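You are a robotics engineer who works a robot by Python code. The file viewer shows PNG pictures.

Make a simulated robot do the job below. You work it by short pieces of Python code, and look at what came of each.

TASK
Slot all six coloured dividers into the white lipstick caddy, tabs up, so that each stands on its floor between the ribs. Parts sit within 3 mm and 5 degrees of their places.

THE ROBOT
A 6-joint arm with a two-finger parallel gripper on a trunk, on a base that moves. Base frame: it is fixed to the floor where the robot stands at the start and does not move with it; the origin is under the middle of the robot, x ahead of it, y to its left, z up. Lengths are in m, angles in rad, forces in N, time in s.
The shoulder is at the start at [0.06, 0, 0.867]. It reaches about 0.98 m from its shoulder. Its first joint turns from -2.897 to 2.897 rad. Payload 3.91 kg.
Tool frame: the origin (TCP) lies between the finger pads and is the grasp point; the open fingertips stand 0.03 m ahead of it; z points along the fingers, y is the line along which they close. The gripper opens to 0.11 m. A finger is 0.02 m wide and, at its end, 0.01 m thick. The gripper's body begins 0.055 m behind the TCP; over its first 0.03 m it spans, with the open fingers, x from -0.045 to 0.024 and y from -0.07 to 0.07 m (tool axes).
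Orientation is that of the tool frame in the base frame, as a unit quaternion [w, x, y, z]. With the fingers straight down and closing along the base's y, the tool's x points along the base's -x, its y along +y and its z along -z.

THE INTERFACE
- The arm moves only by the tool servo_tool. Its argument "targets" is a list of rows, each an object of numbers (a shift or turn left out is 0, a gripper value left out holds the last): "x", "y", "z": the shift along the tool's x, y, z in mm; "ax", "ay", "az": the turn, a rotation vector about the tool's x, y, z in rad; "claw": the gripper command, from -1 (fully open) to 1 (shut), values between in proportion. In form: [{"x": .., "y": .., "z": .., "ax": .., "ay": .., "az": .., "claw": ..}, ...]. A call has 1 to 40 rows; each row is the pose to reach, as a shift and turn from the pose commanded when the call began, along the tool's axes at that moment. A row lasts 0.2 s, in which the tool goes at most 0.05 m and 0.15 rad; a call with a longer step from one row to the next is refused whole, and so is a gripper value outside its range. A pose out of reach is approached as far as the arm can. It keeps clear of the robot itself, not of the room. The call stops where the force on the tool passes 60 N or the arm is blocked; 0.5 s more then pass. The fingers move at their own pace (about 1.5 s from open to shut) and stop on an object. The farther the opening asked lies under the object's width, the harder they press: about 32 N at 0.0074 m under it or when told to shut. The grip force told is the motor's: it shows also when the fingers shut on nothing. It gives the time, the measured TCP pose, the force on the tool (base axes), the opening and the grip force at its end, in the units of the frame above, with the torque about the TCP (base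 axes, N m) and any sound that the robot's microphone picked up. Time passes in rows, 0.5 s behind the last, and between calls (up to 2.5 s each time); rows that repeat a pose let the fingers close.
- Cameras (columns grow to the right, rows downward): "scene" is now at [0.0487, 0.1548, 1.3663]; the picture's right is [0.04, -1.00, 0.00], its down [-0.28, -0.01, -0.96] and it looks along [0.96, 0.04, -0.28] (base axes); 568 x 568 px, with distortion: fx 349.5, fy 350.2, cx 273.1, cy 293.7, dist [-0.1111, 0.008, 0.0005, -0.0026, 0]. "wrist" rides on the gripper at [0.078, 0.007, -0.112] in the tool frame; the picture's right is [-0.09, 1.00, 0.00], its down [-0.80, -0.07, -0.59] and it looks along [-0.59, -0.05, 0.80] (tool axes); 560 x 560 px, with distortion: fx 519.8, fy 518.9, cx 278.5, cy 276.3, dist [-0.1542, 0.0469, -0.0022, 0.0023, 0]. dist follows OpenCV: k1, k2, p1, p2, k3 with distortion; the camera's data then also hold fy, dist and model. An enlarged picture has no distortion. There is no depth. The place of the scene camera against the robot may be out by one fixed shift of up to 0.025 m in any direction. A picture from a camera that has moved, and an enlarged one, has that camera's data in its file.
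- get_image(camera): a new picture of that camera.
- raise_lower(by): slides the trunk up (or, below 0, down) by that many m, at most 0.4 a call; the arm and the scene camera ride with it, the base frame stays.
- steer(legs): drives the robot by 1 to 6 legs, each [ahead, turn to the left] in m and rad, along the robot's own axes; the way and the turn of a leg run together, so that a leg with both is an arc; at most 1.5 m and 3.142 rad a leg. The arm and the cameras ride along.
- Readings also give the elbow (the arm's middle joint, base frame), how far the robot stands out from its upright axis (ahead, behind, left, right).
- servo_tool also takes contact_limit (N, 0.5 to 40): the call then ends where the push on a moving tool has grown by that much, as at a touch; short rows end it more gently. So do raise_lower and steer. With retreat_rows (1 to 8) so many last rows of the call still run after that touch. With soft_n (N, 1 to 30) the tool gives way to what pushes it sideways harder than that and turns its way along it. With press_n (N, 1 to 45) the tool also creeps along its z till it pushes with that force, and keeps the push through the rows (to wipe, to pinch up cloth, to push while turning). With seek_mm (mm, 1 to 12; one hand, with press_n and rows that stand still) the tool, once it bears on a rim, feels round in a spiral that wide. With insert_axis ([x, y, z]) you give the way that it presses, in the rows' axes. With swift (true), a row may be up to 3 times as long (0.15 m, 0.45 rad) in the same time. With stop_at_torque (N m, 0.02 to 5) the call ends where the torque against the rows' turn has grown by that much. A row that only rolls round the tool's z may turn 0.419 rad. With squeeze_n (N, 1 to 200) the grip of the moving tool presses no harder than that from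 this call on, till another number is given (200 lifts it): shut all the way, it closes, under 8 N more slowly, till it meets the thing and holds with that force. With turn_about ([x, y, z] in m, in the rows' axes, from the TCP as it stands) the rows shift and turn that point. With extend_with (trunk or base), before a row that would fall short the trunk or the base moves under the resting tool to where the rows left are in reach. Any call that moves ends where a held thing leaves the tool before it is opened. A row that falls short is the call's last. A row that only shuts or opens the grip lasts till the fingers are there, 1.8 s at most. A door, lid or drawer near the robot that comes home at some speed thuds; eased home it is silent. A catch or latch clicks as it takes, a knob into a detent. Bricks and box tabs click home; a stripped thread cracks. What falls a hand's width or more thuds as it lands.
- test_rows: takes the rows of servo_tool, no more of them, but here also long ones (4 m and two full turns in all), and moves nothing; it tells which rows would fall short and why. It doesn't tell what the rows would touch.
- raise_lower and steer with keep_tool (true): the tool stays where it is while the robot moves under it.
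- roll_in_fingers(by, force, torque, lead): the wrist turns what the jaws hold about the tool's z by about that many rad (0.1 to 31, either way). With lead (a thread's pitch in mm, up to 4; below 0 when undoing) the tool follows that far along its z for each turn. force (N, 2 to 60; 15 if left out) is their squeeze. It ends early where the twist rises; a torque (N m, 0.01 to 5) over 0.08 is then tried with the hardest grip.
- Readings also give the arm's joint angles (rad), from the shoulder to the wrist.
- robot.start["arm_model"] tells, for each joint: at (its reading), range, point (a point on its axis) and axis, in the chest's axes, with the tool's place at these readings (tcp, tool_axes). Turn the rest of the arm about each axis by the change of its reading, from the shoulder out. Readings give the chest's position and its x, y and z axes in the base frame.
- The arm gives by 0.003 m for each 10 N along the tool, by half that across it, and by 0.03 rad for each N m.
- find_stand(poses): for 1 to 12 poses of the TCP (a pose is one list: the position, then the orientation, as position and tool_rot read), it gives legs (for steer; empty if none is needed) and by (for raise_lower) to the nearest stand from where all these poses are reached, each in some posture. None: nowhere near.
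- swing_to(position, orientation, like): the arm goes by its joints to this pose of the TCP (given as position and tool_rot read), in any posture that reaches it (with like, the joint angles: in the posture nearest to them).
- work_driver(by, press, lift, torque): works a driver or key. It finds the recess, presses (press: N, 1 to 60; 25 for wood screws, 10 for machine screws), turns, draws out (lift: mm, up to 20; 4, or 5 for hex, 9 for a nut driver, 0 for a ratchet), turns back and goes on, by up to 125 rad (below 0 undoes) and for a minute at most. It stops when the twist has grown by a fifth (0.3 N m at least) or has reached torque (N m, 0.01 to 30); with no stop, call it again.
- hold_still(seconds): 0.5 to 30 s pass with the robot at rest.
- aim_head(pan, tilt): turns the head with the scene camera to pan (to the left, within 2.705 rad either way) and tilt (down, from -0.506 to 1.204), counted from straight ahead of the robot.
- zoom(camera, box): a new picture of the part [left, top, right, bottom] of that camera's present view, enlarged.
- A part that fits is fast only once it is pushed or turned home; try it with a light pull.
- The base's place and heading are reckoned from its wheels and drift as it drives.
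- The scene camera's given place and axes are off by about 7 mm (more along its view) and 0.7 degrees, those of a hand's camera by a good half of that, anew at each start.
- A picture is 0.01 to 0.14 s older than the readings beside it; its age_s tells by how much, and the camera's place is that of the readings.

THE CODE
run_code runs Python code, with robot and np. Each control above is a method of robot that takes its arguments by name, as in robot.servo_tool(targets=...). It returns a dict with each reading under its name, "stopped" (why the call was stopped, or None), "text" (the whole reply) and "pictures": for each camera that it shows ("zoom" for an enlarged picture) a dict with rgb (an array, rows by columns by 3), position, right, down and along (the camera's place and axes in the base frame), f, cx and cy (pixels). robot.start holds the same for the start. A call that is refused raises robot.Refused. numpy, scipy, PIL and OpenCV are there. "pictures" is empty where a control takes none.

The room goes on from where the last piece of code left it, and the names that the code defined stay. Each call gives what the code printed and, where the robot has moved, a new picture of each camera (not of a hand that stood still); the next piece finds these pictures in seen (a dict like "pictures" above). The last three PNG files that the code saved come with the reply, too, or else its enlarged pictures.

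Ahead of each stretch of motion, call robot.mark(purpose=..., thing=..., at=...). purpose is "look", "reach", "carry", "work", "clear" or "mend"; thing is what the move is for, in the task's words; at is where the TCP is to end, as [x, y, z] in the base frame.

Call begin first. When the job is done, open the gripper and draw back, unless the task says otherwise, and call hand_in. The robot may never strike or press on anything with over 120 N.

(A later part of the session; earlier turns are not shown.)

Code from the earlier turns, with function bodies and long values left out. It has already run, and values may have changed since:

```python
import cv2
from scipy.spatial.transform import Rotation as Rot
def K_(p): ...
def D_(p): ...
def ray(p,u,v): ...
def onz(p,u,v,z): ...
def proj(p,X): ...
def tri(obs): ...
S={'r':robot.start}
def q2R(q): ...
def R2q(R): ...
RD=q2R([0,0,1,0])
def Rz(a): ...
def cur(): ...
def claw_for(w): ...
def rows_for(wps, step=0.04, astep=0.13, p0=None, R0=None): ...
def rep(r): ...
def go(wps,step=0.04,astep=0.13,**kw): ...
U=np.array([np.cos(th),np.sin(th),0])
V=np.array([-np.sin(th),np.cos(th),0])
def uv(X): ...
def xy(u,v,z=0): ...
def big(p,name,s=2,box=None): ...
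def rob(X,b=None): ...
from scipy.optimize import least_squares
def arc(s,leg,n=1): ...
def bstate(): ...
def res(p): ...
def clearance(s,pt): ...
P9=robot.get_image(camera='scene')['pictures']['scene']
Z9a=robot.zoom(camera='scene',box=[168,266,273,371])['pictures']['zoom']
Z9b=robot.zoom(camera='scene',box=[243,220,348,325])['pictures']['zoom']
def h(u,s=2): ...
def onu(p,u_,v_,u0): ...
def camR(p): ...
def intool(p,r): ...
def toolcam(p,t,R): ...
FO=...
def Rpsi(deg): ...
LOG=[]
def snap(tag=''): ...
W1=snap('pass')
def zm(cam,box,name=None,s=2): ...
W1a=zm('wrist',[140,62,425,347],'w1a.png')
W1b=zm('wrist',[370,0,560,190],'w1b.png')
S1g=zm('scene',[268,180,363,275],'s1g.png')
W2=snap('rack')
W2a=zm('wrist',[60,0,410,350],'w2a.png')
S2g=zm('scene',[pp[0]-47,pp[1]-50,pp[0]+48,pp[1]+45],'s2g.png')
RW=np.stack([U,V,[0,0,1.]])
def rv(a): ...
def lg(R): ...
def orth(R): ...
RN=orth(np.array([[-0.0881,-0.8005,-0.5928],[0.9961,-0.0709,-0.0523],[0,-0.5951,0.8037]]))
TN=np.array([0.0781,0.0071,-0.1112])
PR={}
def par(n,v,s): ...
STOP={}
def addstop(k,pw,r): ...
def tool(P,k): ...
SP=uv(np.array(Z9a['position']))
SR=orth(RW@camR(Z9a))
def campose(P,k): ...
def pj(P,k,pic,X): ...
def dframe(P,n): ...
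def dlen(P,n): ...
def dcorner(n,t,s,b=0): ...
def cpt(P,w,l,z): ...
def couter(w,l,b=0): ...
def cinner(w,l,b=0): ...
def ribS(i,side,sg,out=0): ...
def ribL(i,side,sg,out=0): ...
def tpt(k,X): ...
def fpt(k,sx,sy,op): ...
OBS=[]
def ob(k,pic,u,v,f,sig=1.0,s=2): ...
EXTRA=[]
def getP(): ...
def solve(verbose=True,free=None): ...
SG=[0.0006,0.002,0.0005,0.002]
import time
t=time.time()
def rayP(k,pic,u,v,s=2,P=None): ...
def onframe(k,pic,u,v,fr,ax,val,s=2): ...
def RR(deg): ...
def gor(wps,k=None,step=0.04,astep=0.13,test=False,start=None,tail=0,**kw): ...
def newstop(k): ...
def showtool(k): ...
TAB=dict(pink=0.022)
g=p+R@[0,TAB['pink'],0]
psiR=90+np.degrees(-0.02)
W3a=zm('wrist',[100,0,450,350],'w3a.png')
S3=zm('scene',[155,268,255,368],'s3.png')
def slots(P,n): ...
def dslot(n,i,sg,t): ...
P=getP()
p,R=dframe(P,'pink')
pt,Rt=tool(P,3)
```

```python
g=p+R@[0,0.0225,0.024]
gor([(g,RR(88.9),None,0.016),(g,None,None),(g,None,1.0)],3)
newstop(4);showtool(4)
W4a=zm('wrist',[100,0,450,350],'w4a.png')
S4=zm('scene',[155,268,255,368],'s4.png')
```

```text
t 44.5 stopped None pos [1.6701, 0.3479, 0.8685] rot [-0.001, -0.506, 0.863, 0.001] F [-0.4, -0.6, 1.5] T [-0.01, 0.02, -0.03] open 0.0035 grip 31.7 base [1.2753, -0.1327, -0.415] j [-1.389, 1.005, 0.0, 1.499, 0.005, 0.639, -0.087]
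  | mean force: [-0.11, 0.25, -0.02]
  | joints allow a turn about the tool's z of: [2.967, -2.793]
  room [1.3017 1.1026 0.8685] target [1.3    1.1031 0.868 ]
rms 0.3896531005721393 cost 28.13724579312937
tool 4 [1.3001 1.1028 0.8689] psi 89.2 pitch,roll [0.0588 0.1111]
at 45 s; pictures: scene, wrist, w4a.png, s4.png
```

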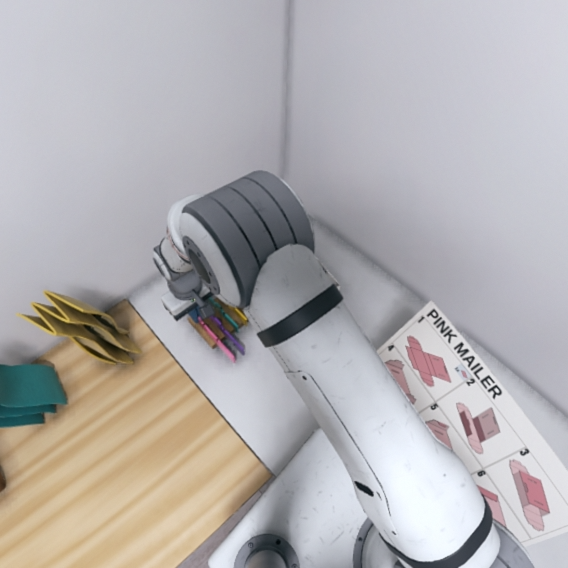

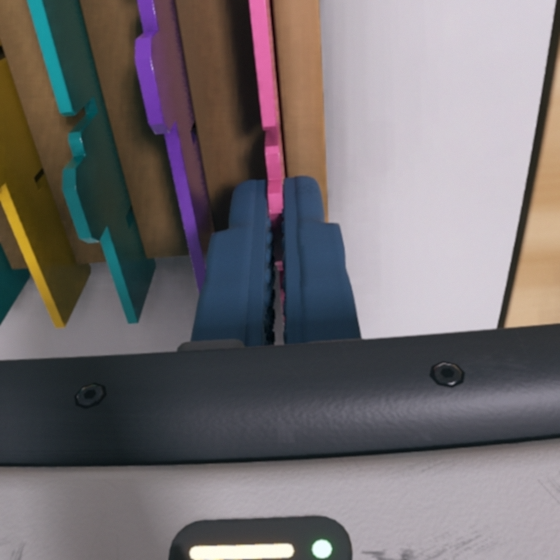

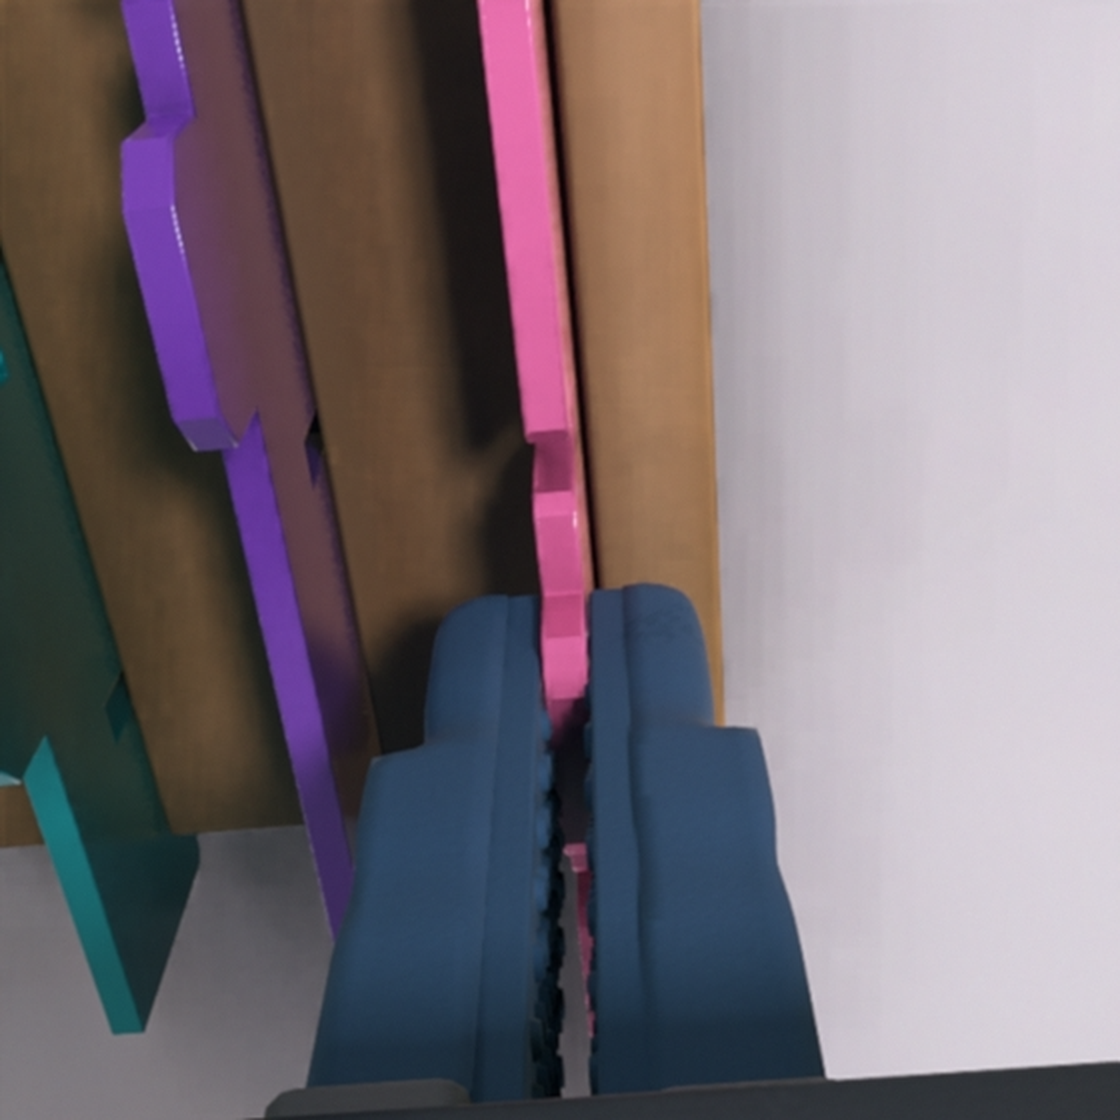

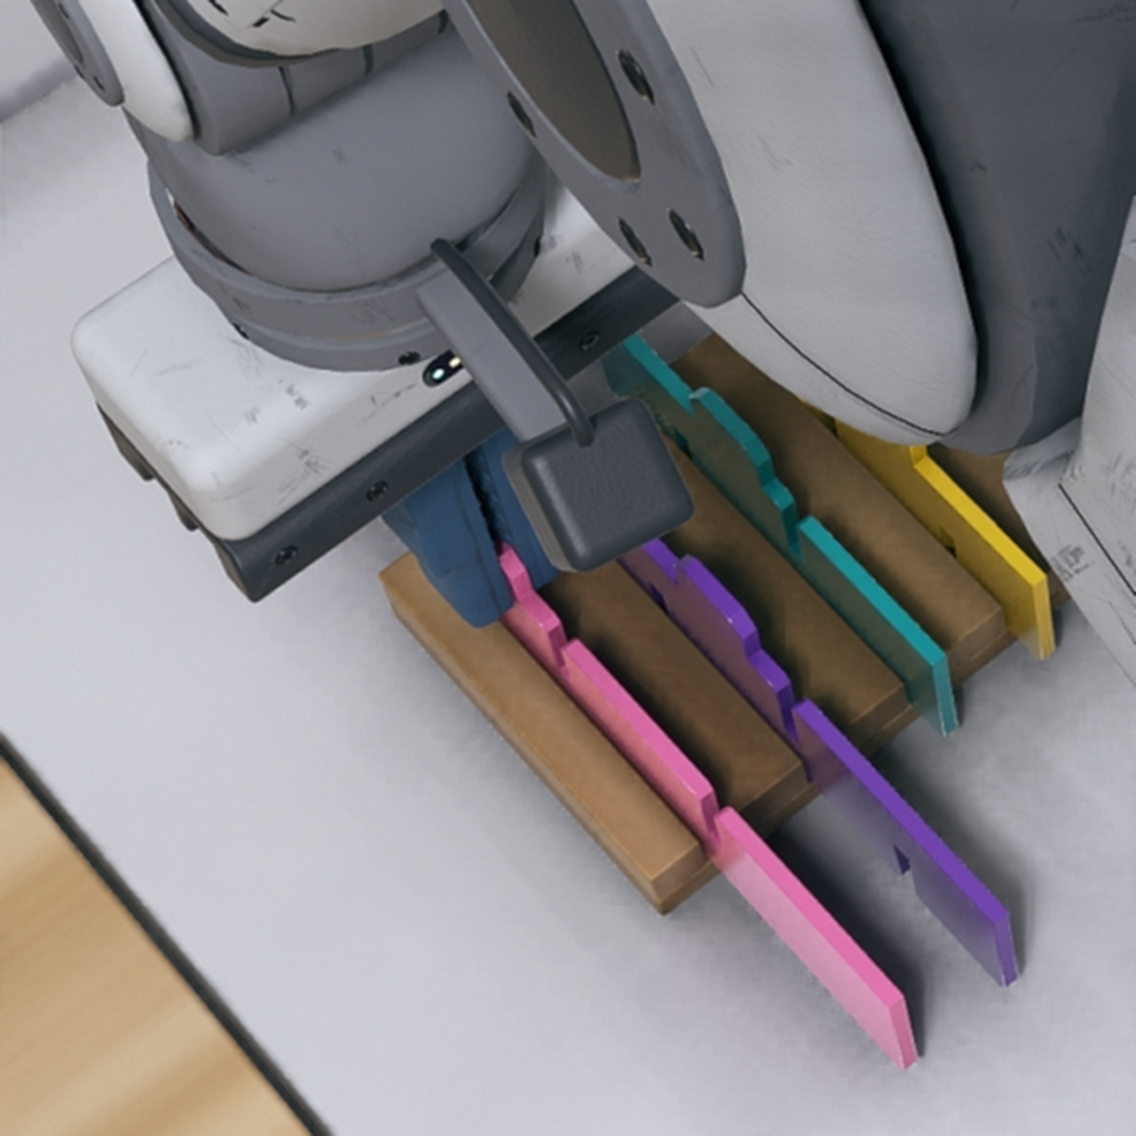

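```python
RTD=RR(90).T   # divider axes in tool axes
def hrel(P,n):
    x=P['h_'+n];R=RTD@rv(x[3:]);return -R@x[:3],R   # x[:3]: TCP in the divider frame
def hframe(P,n,k):
    key=('hf',n,k)
    if key not in P:
        p,R=tool(P,k);a,B=hrel(P,n);P[key]=(p+R@a,R@B)
    return P[key]
def hcorner(n,k,t,s,b=0):
    def f(P):
        p,R=hframe(P,n,k);return p+R@np.array([t*P['T'][0]/2,s*dlen(P,n)/2,-b*P['H'][0]])
    return f
def hslot(n,k,i,sg,t):
    def f(P):
        p,R=hframe(P,n,k);return p+R@np.array([t*P['T'][0]/2,slots(P,n)[i]+sg*P['so'][0],0])
    return f
def grasped(n,k):
    P=getP();p,R=dframe(P,n);x=R.T@(tool(P,k)[0]-p)
    par('h_'+n,[0,x[1],x[2],0,0,0],[0.0003,0.003,0.003,0.01,0.004,0.003])
    def e(P):
        p,R=dframe(P,n);q,Q=hframe(P,n,k)
        return np.concatenate([R.T@(q-p)/[0.001,0.00015,0.00015],lg(R.T@Q)/[0.001,0.03,0.01]])
    EXTRA.append(e)
grasped('pink',4)
ob(4,W4a,113,1034,dcorner('teal1',1,1));ob(4,W4a,145,1032,dcorner('teal1',-1,1))
ob(4,W4a,525,431,hslot('pink',4,2,-1,1),1.5);ob(4,W4a,568,428,hslot('pink',4,2,-1,-1),1.5)
for (u,v),a in [((890,1002),(-1,-1,0)),((905,993),(1,-1,0)),((906,1070),(-1,-1,1)),((919,1061),(1,-1,1))]: ob('S',S4,u,v,hcorner('pink',4,*a),1.3)
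solve(['zr','h_pink','C']);showtool(4)
GOAL=dict(pink=('L',0,0),purple=('L',1,-180),teal1=('S',2,90),teal2=('S',0,-90),yel1=('S',1,-90),yel2=('S',3,90))
def goalframe(P,n,up=0):
    kind,i,a=GOAL[n];z=-P['CD'][0]+P['H'][0]+up
    p=cpt(P,P['sw'][i],0,z) if kind=='L' else cpt(P,0,P['sl'][i],z)
    return p,Rz(P['C'][3]+np.radians(a))
def toolfor(P,n,fr):
    a,B=hrel(P,n);R=fr[1]@B.T;return fr[0]-R@a,R
P=getP();p4,R4=tool(P,4)
ph,Rh=toolfor(P,'pink',goalframe(P,'pink',P['CD'][0]+0.008));print(ph)
def blend(a,b,t): return a+(b-a)*t
def Rb(A,B,t): return A@rv(lg(A.T@B)*t)
def setz(p,z): return np.array([p[0],p[1],z])
wps=[(setz(p4,0.884),R4),(setz(p4,0.905),R4),(setz(blend(p4,ph,0.02),0.93),R4),(setz(blend(p4,ph,0.12),0.945),Rb(R4,Rh,0.1)),(setz(blend(p4,ph,0.85),0.945),Rb(R4,Rh,0.9)),(setz(blend(p4,ph,0.97),0.932),Rh),(ph,Rh,None,0.012)]
gor(wps,4,test=True)
def markr(purpose,thing,p): robot.mark(purpose=purpose,thing=thing,at=[float(t) for t in RW.T@np.array(p)])
markr('carry','pink divider',toolfor(P,'pink',goalframe(P,'pink'))[0])
gor(wps,4)
newstop(5);showtool(5)
W5a=zm('wrist',[20,0,400,380],'w5a.png')
S5=zm('scene',[243,220,348,325],'s5.png')
```

```text
zr [0.8439] +- [0.001]
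C [ 1.5829  1.055   0.8434 -0.2041] +- [0.001  0.0009 0.0015 0.002 ]
h_pink [0.     0.0222 0.0248 0.0008 0.0006 0.0005] +- [0.0002 0.0006 0.0009 0.0017 0.0037 0.0025]
rms 0.402970101138705 cost 34.32611211675577
tool 4 [1.3008 1.1028 0.8688] psi 89.21 pitch,roll [0.056  0.1148]
[1.5583 1.0828 0.9104]
12 every row is in reach
t 47.4 stopped None pos [1.8842, 0.2083, 0.9107] rot [-0.001, -0.42, 0.907, -0.001] F [0.0, -0.3, -0.1] T [-0.01, -0.01, -0.01] open 0.0032 grip 32.0 base [1.2753, -0.1328, -0.415] j [-0.991, 1.042, 0.0, 1.264, 0.0, 0.84, -0.29]
  | joints allow a turn about the tool's z of: [3.142, -2.618]
  room [1.5565 1.0821 0.9107] target [1.5583 1.0828 0.9104]
rms 0.402970101138705 cost 32.455619222729744
tool 5 [1.5574 1.0823 0.9106] psi 78.22 pitch,roll [0.1664 0.0032]
at 47 s; pictures: scene, wrist, w5a.png, s5.png
```

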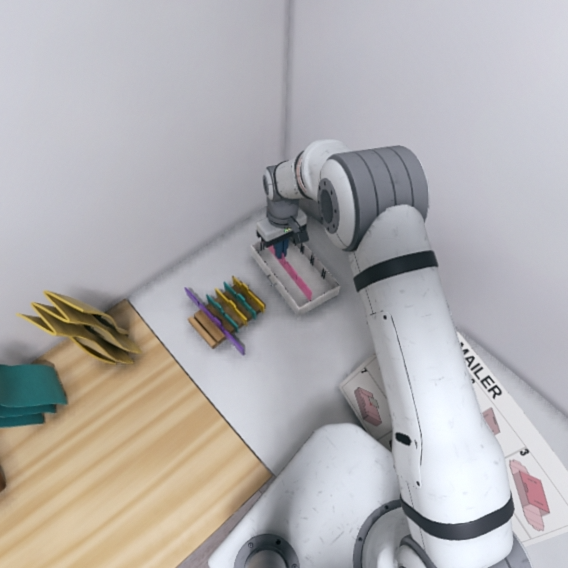

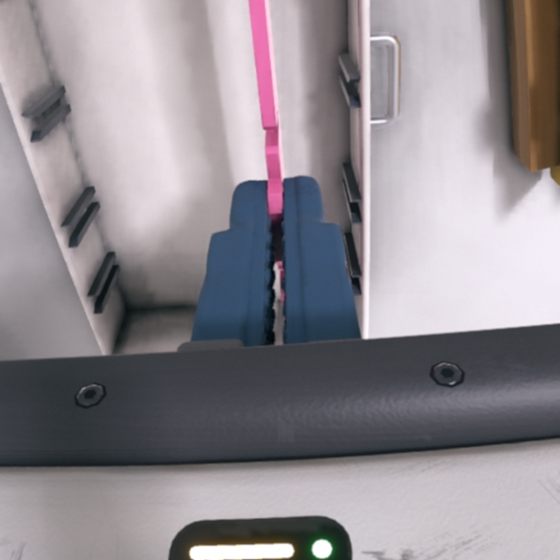

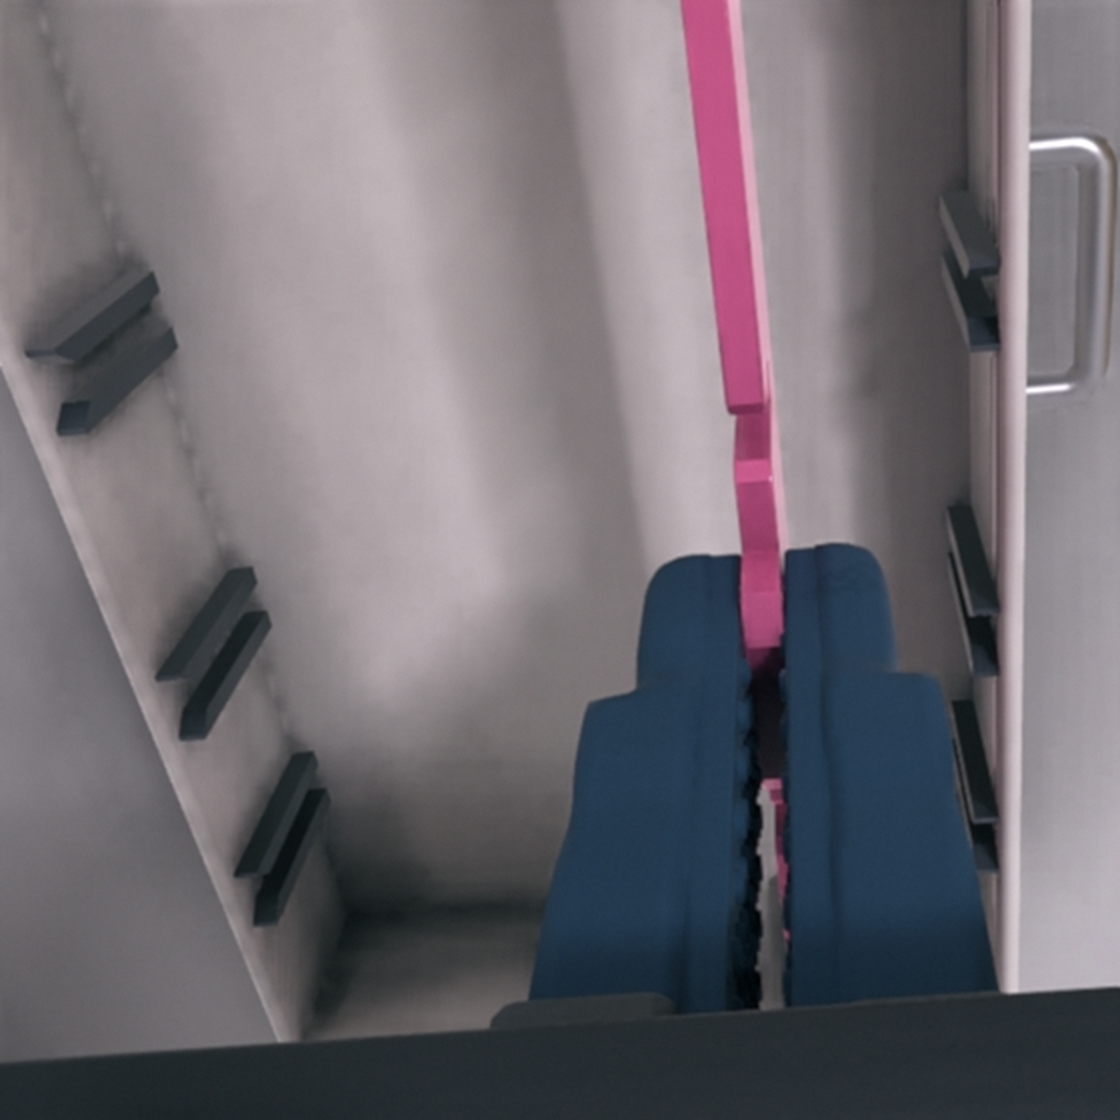

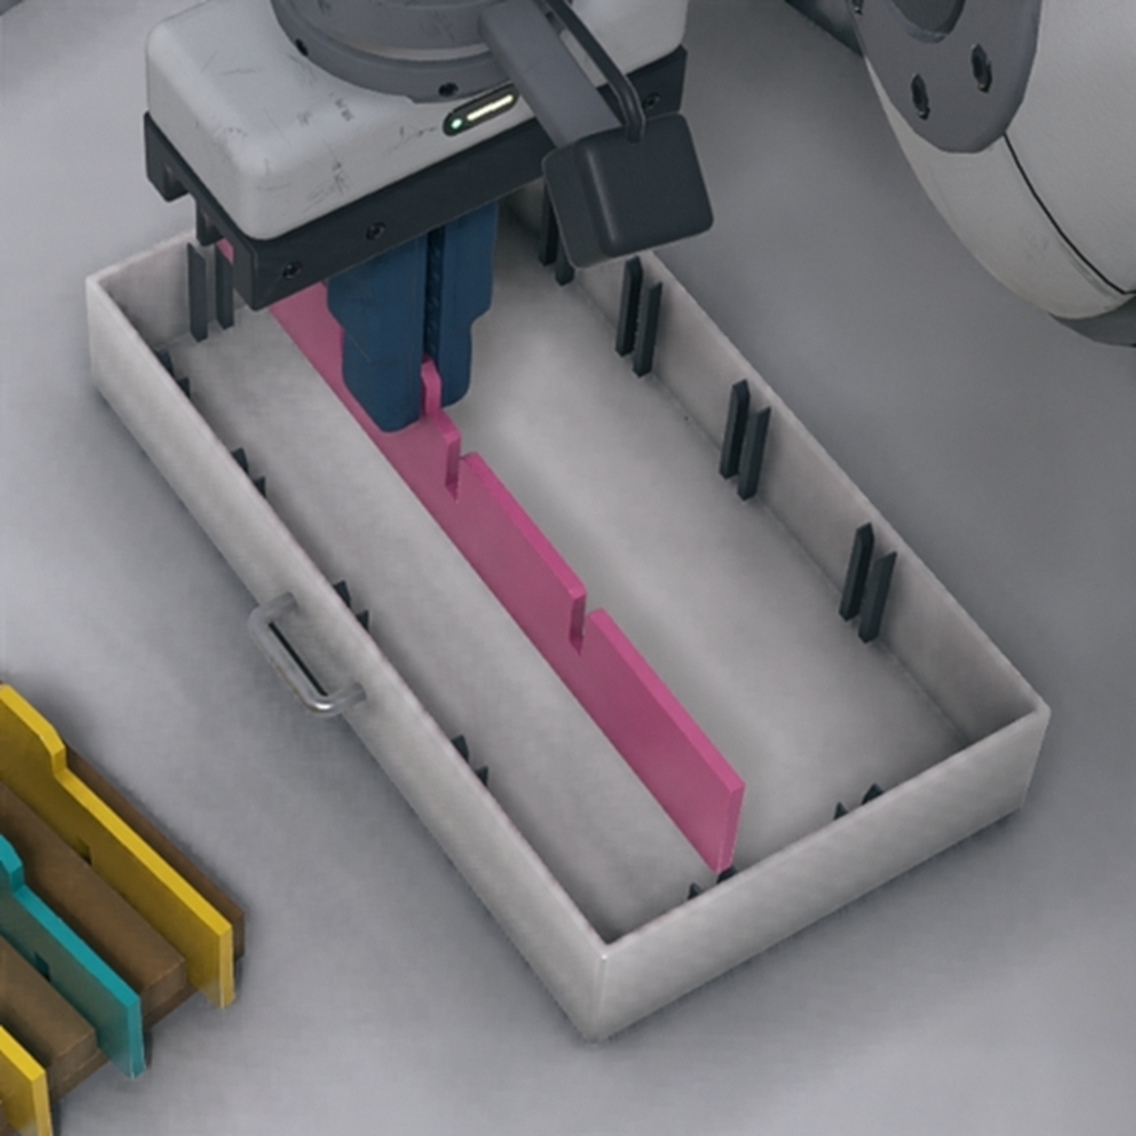

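```python
def ribSb(i,side,sg,out=0): return lambda P:cpt(P,side*(P['CW'][0]/2-out*P['rib'][1]),P['sl'][i]+sg*(P['rib'][0] if sg<0 else P['rib'][3]),-P['CD'][0])
def ribP(i,side,l,out,z):
    # l: -2,-1,1,2 outer/inner faces ; z: 0 top, 1 floor
    def f(P):
        return cpt(P,side*(P['CW'][0]/2-out*P['rib'][1]),P['sl'][i]+np.sign(l)*(P['rib'][0] if abs(l)==2 else P['rib'][3]),-P['CD'][0] if z else -P['rib'][2])
    return f
for (u,v),f in [((25,354),ribS(2,1,-1)),((56,436),ribS(2,1,1)),((85,433),ribS(2,1,1,1)),((155,680),ribS(1,1,-1)),((179,741),ribS(1,1,1)),((204,739),ribS(1,1,1,1)),((234,877),ribS(0,1,-1)),((253,926),ribS(0,1,1)),((276,924),ribS(0,1,1,1)),
  ((999,348),ribS(2,-1,1)),((970,351),ribS(2,-1,1,1)),((998,612),ribS(1,-1,-1)),((972,614),ribS(1,-1,-1,1)),((998,675),ribS(1,-1,1)),((973,677),ribS(1,-1,1,1)),((997,820),ribS(0,-1,-1)),((997,870),ribS(0,-1,1)),
  ((152,270),ribP(2,1,-2,1,1)),((159,291),ribP(2,1,-1,1,1)),((171,326),ribP(2,1,1,1,1)),((178,346),ribP(2,1,2,1,1)),((252,567),ribP(1,1,-2,1,1)),((257,582),ribP(1,1,-1,1,1)),((266,611),ribP(1,1,1,1,1)),((272,626),ribP(1,1,2,1,1)),((313,752),ribP(0,1,-2,1,1)),((330,801),ribP(0,1,2,1,1))]: ob(5,W5a,u,v,f,1.5)
ob(5,W5a,726,405,hslot('pink',5,2,-1,1),1.5);ob(5,W5a,765,402,hslot('pink',5,2,-1,-1),1.5)
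for (u,v),a in [((731,793),(-1,-1,0)),((745,786),(1,-1,0)),((721,873),(-1,-1,1)),((733,866),(1,-1,1))]: ob('S',S5,u,v,hcorner('pink',5,*a),1.0)
solve(['Mt','zr','h_pink','C','CL','CW','CD','Ll','Ls','sl','sw','rib','so','H']);showtool(5)
def err(n,k):
    P=getP();p,R=hframe(P,n,k);q,Q=goalframe(P,n);print('err mm (across,along,up)',Q.T@(p-q)*1000,'deg (pitch,roll,yaw)',np.degrees(lg(Q.T@R)))
err('pink',5)
def spx(X,P=None):
    P=P or getP();p,R=campose(P,'S');c=np.atleast_2d((X-p)@R);return cv2.projectPoints(c,np.zeros(3),np.zeros(3),K_(P9),D_(P9))[0][0,0]
def szoom(X,w,name=None,s=2):
    q=spx(X);return zm('scene',[q[0]-w/2,q[1]-w/2,q[0]+w/2,q[1]+w/2],name,s)
P=getP();S5n=szoom(hcorner('pink',5,0,-1,0.8)(P),24,'s5n.png');print(S5n['f'])
```

```text
Mt [ 0.0777  0.0066 -0.112 ] +- [0.0004 0.0003 0.0005]
Ll [0.2301] +- [0.0006]
Ls [0.1222] +- [0.0003]
H [0.0341] +- [0.0003]
zr [0.8438] +- [0.0008]
C [ 1.5835  1.0562  0.8423 -0.2032] +- [0.0006 0.0006 0.001  0.0016]
CL [0.2318] +- [0.0007]
CW [0.1234] +- [0.0005]
CD [0.0369] +- [0.0006]
sl [ 0.0829  0.046  -0.0022 -0.055 ] +- [0.0004 0.0003 0.0003 0.0004]
sw [-0.0299  0.0123] +- [0.0004 0.0004]
rib [0.0053 0.0038 0.0008 0.0026] +- [0.0001 0.0002 0.0005 0.0002]
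so [0.0036] +- [0.0004]
h_pink [ 0.      0.0224  0.0251  0.0009 -0.0012  0.0008] +- [0.0002 0.0005 0.0008 0.0017 0.0037 0.0022]
rms 0.4094452040340367 cost 43.43144555688996
tool 5 [1.557  1.0818 0.9105] psi 78.24 pitch,roll [ 0.176  -0.0266]
err mm (across,along,up) [-1.2442 -2.6306 45.9871] deg (pitch,roll,yaw) [-0.1253 -0.0925 -0.0718]
4100.8
at 47 s; pictures: s5n.png
```

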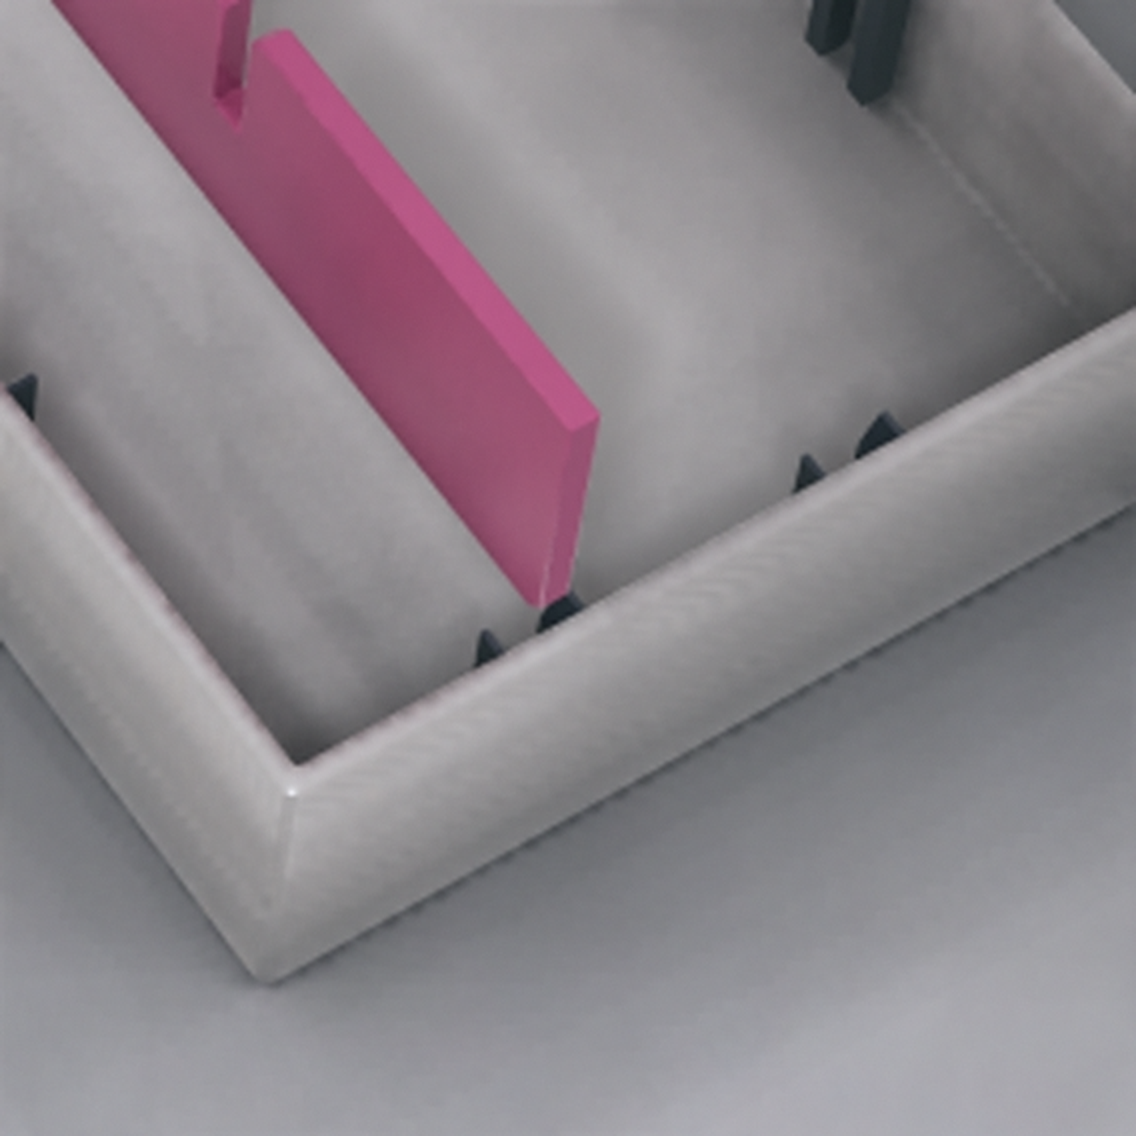

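```python
P=getP();cd=P['CD'][0]
a=toolfor(P,'pink',goalframe(P,'pink',cd+0.004));b_=toolfor(P,'pink',goalframe(P,'pink',cd-0.003))
gor([(a[0],a[1],None,0.004),(b_[0],b_[1],None,0.0018)],5,contact_limit=3)
newstop(6);showtool(6)
W6a=zm('wrist',[20,0,400,380],'w6a.png')
S6=zm('scene',[243,220,348,325],'s6.png')
S6n=szoom(hcorner('pink',5,0,-1,0.8)(P),48,'s6n.png');err('pink',6)
```

```text
t 49.0 stopped stopped in row 6: the force on the tool changed by as much as was asked; the commanded pose now lies on the row's line, as far along as the tool got pos [1.8877, 0.2077, 0.9031] rot [0.002, -0.42, 0.907, -0.002] F [0.3, -0.3, -0.8] T [0.0, -0.01, 0.0] open 0.0032 grip 32.0 base [1.2752, -0.1327, -0.415] j [-0.991, 1.059, 0.0, 1.251, -0.003, 0.826, -0.286]
  | joints allow a turn about the tool's z of: [3.316, -2.618]
  | stopped in row 6: the force on the tool changed by as much as was asked; the commanded pose now lies on the row's line, as far along as the tool got
  room [1.5598 1.0833 0.9031] target [1.5588 1.0841 0.8985]
rms 0.4094452040340367 cost 40.29835864693842
tool 6 [1.5601 1.0835 0.9029] psi 78.21 pitch,roll [-0.1679 -0.266 ]
err mm (across,along,up) [ 1.4606 -0.1854 38.1698] deg (pitch,roll,yaw) [ 0.2181 -0.3324 -0.1072]
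at 49 s; pictures: scene, wrist, w6a.png, s6.png, s6n.png
```

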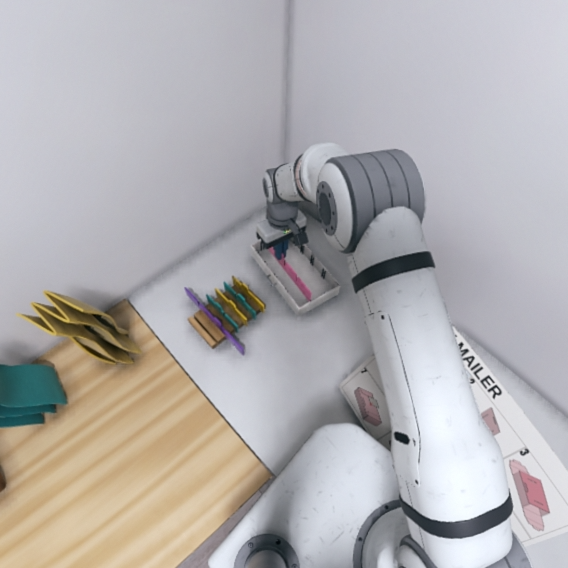

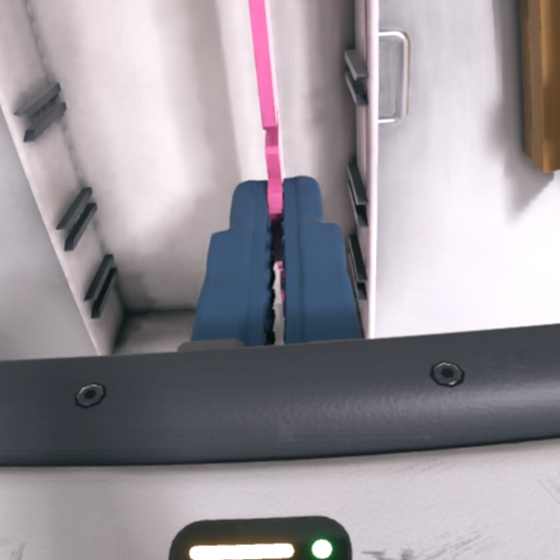

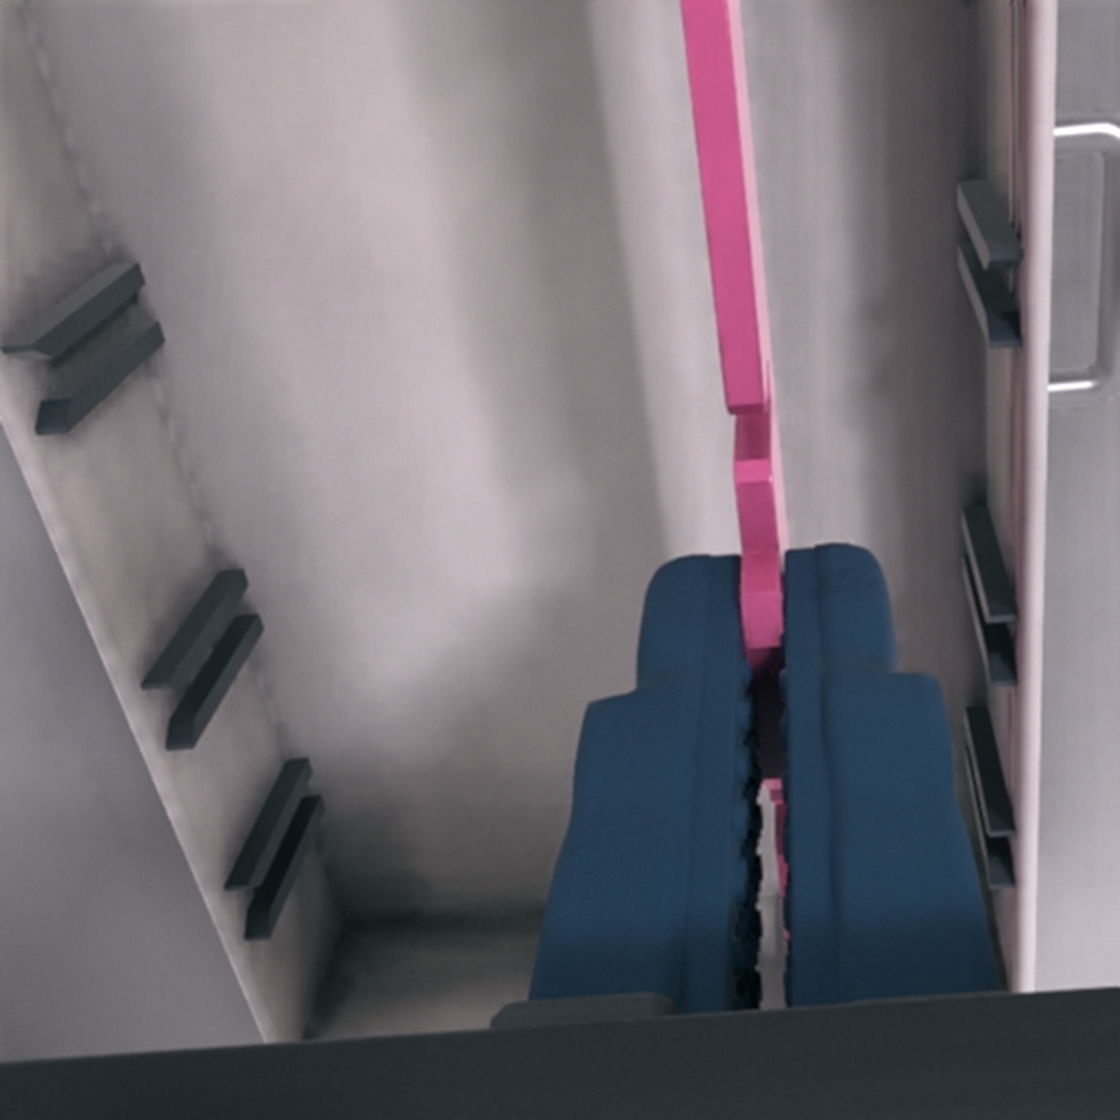

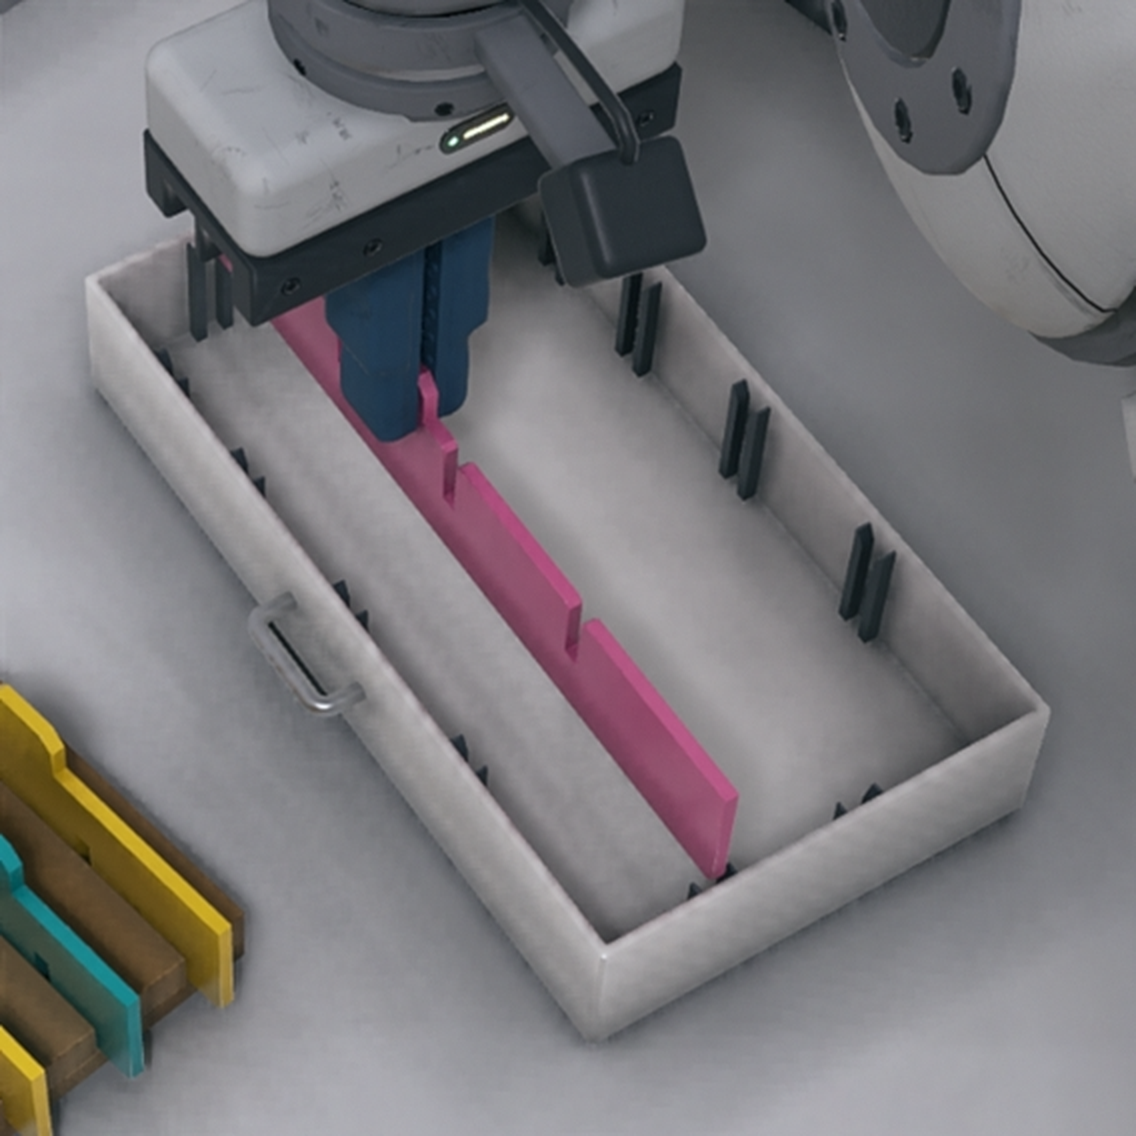

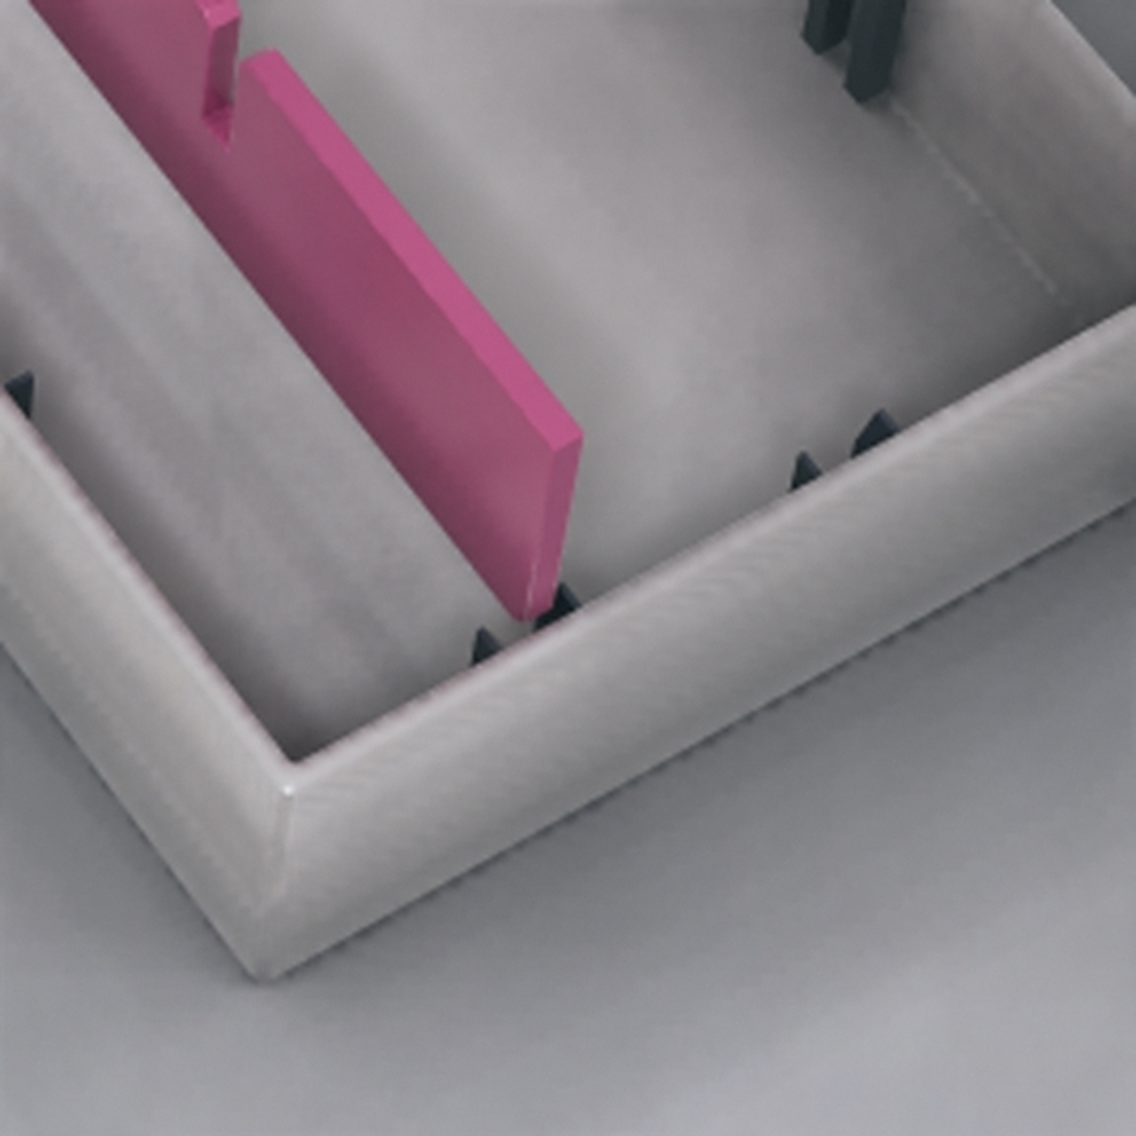

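```python
def campose(P,k):
    key=('cam',k)
    if key not in P:
        if k=='S': P[key]=(SP+P['St'],SR@rv(P['Sr']))
        elif isinstance(k,str):
            p,R=campose(P,'S');j=P['j'+k];P[key]=(p,R@rv([j[0],j[1],0]))
        else:
            p,R=tool(P,k);P[key]=(p+R@P['Mt'],R@RN@rv(P['Mr']))
    return P[key]
def sj(k):
    if 'jS%s'%k not in PR: par('jS%s'%k,[0,0],0.0004)
    return 'S%s'%k
for i,o in enumerate(OBS):
    for kk,pics in {1:[S1g],2:[S2g],3:[S3],4:[S4],5:[S5]}.items():
        if o[0]=='S' and any(o[1] is q for q in pics): OBS[i]=(sj(kk),)+o[1:]
for (u,v),a in [((994,921),(-1,-1,0)),((1008,912),(1,-1,0)),((1006,987),(-1,-1,1))]: ob(sj(4),S4,u,v,dcorner('purple',*a),1.3)
for (u,v),f in [((2,350),ribS(2,1,-1)),((35,435),ribS(2,1,1)),((66,432),ribS(2,1,1,1)),((140,688),ribS(1,1,-1)),((165,750),ribS(1,1,1)),((192,748),ribS(1,1,1,1)),((223,890),ribS(0,1,-1)),((244,940),ribS(0,1,1)),((268,938),ribS(0,1,1,1)),
  ((1020,345),ribS(2,-1,1)),((989,348),ribS(2,-1,1,1)),((1016,618),ribS(1,-1,-1)),((989,620),ribS(1,-1,-1,1)),((1016,683),ribS(1,-1,1)),((989,685),ribS(1,-1,1,1)),((1015,833),ribS(0,-1,-1)),((1015,886),ribS(0,-1,1)),
  ((138,261),ribP(2,1,-2,1,1)),((145,283),ribP(2,1,-1,1,1)),((159,320),ribP(2,1,1,1,1)),((165,340),ribP(2,1,2,1,1)),((243,569),ribP(1,1,-2,1,1)),((248,584),ribP(1,1,-1,1,1)),((258,614),ribP(1,1,1,1,1)),((264,629),ribP(1,1,2,1,1)),((307,758),ribP(0,1,-2,1,1)),((325,808),ribP(0,1,2,1,1))]: ob(6,W6a,u,v,f,1.5)
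for k,pic,L_ in [(5,S5n,[(572,430),(600,413),(540,610),(567,594),(486,628),(569,589),(806,454),(885,410),(297,768)]),(6,S6n,[(555,452),(583,436),(526,623),(552,607),(483,626),(565,583),(803,450),(882,407),(294,765)])]:
    fs=[hcorner('pink',k,-1,-1,0),hcorner('pink',k,1,-1,0),hcorner('pink',k,-1,-1,1),hcorner('pink',k,1,-1,1),ribL(0,-1,-1,1),ribL(0,-1,1,1),ribL(1,-1,-1,1),ribL(1,-1,1,1),cinner(-1,-1)]
    for j,((u,v),f) in enumerate(zip(L_,fs)):
        if k==5 and j==5: continue
        ob(sj(k),pic,u,v,f,2.0)
solve(['Mt','zr','h_pink','C','CL','CW','CD','CT','Ll','Ls','sl','sw','rib','so','H']);showtool(5);err('pink',5);showtool(6);err('pink',6)
P=getP()
for s_ in (-1,1): print(Rz(-P['C'][3])@(hcorner('pink',6,0,s_,1)(P)-P['C'][:3])*1000)
print(STOP[6]['pt'],STOP[6]['pc']-tool(P,6)[1]@P['Nt'])
```

```text
Mt [ 0.0776  0.0067 -0.1121] +- [0.0003 0.0003 0.0005]
Ll [0.2304] +- [0.0006]
Ls [0.1223] +- [0.0003]
H [0.0342] +- [0.0002]
zr [0.8435] +- [0.0008]
C [ 1.5841  1.056   0.8419 -0.2041] +- [0.0005 0.0005 0.0009 0.0014]
CL [0.2321] +- [0.0005]
CW [0.1236] +- [0.0004]
CT [0.0024] +- [0.0002]
CD [0.0368] +- [0.0005]
sl [ 0.0831  0.046  -0.0021 -0.0551] +- [0.0003 0.0003 0.0003 0.0004]
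sw [-0.0298  0.0121] +- [0.0003 0.0003]
rib [0.0053 0.0038 0.0007 0.0027] +- [0.0001 0.0001 0.0004 0.0002]
so [0.0037] +- [0.0003]
h_pink [ 0.      0.0222  0.0254  0.001  -0.0008 -0.0001] +- [0.0002 0.0005 0.0008 0.0016 0.0034 0.0022]
rms 0.38421680478668135 cost 50.58429380456383
tool 5 [1.5575 1.0817 0.9106] psi 78.23 pitch,roll [ 0.2096 -0.0373]
err mm (across,along,up) [-1.416  -2.4647 45.9258] deg (pitch,roll,yaw) [-0.1508 -0.0834 -0.0808]
tool 6 [1.5594 1.0838 0.9029] psi 78.22 pitch,roll [-0.184  -0.2246]
err mm (across,along,up) [ 0.0326  0.1499 38.0652] deg (pitch,roll,yaw) [ 0.2426 -0.271  -0.0866]
[ -29.7749 -114.8965    0.7311]
[-29.4291 115.4859   1.7073]
[1.5598 1.0833 0.9031] [1.5601 1.0837 0.9028]
at 49 s; pictures: none, as the robot has not moved
```

```python
P=getP();p6,R6=tool(P,6)
gor([(p6-[0,0,0.0035],R6,None,0.0018)],6,tail=2)
newstop(7);showtool(7);err('pink',7)
W7a=zm('wrist',[20,0,400,380],'w7a.png')
S7n=szoom(hcorner('pink',5,0,-1,0.8)(P),48,'s7n.png')
```

```text
t 49.9 stopped None pos [1.8867, 0.2079, 0.9007] rot [0.006, -0.421, 0.907, 0.001] F [-2.2, -3.1, 3.4] T [0.15, -0.18, 0.04] open 0.0032 grip 32.3 base [1.2752, -0.1327, -0.415] j [-0.99, 1.059, 0.0, 1.258, 0.0, 0.812, -0.291]
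  | mean force: [-2.01, -2.55, 4.03]
  | joints allow a turn about the tool's z of: [3.316, -2.618]
  room [1.5589 1.083  0.9007] target [1.5594 1.0838 0.8994]
rms 0.38421680478668135 cost 46.113752904742
tool 7 [1.5589 1.0833 0.9009] psi 78.3 pitch,roll [-0.6705 -0.222 ]
err mm (across,along,up) [-0.3233 -0.225  35.9307] deg (pitch,roll,yaw) [ 0.7293 -0.2683 -0.0082]
at 50 s; pictures: scene, wrist, w7a.png, s7n.png
```

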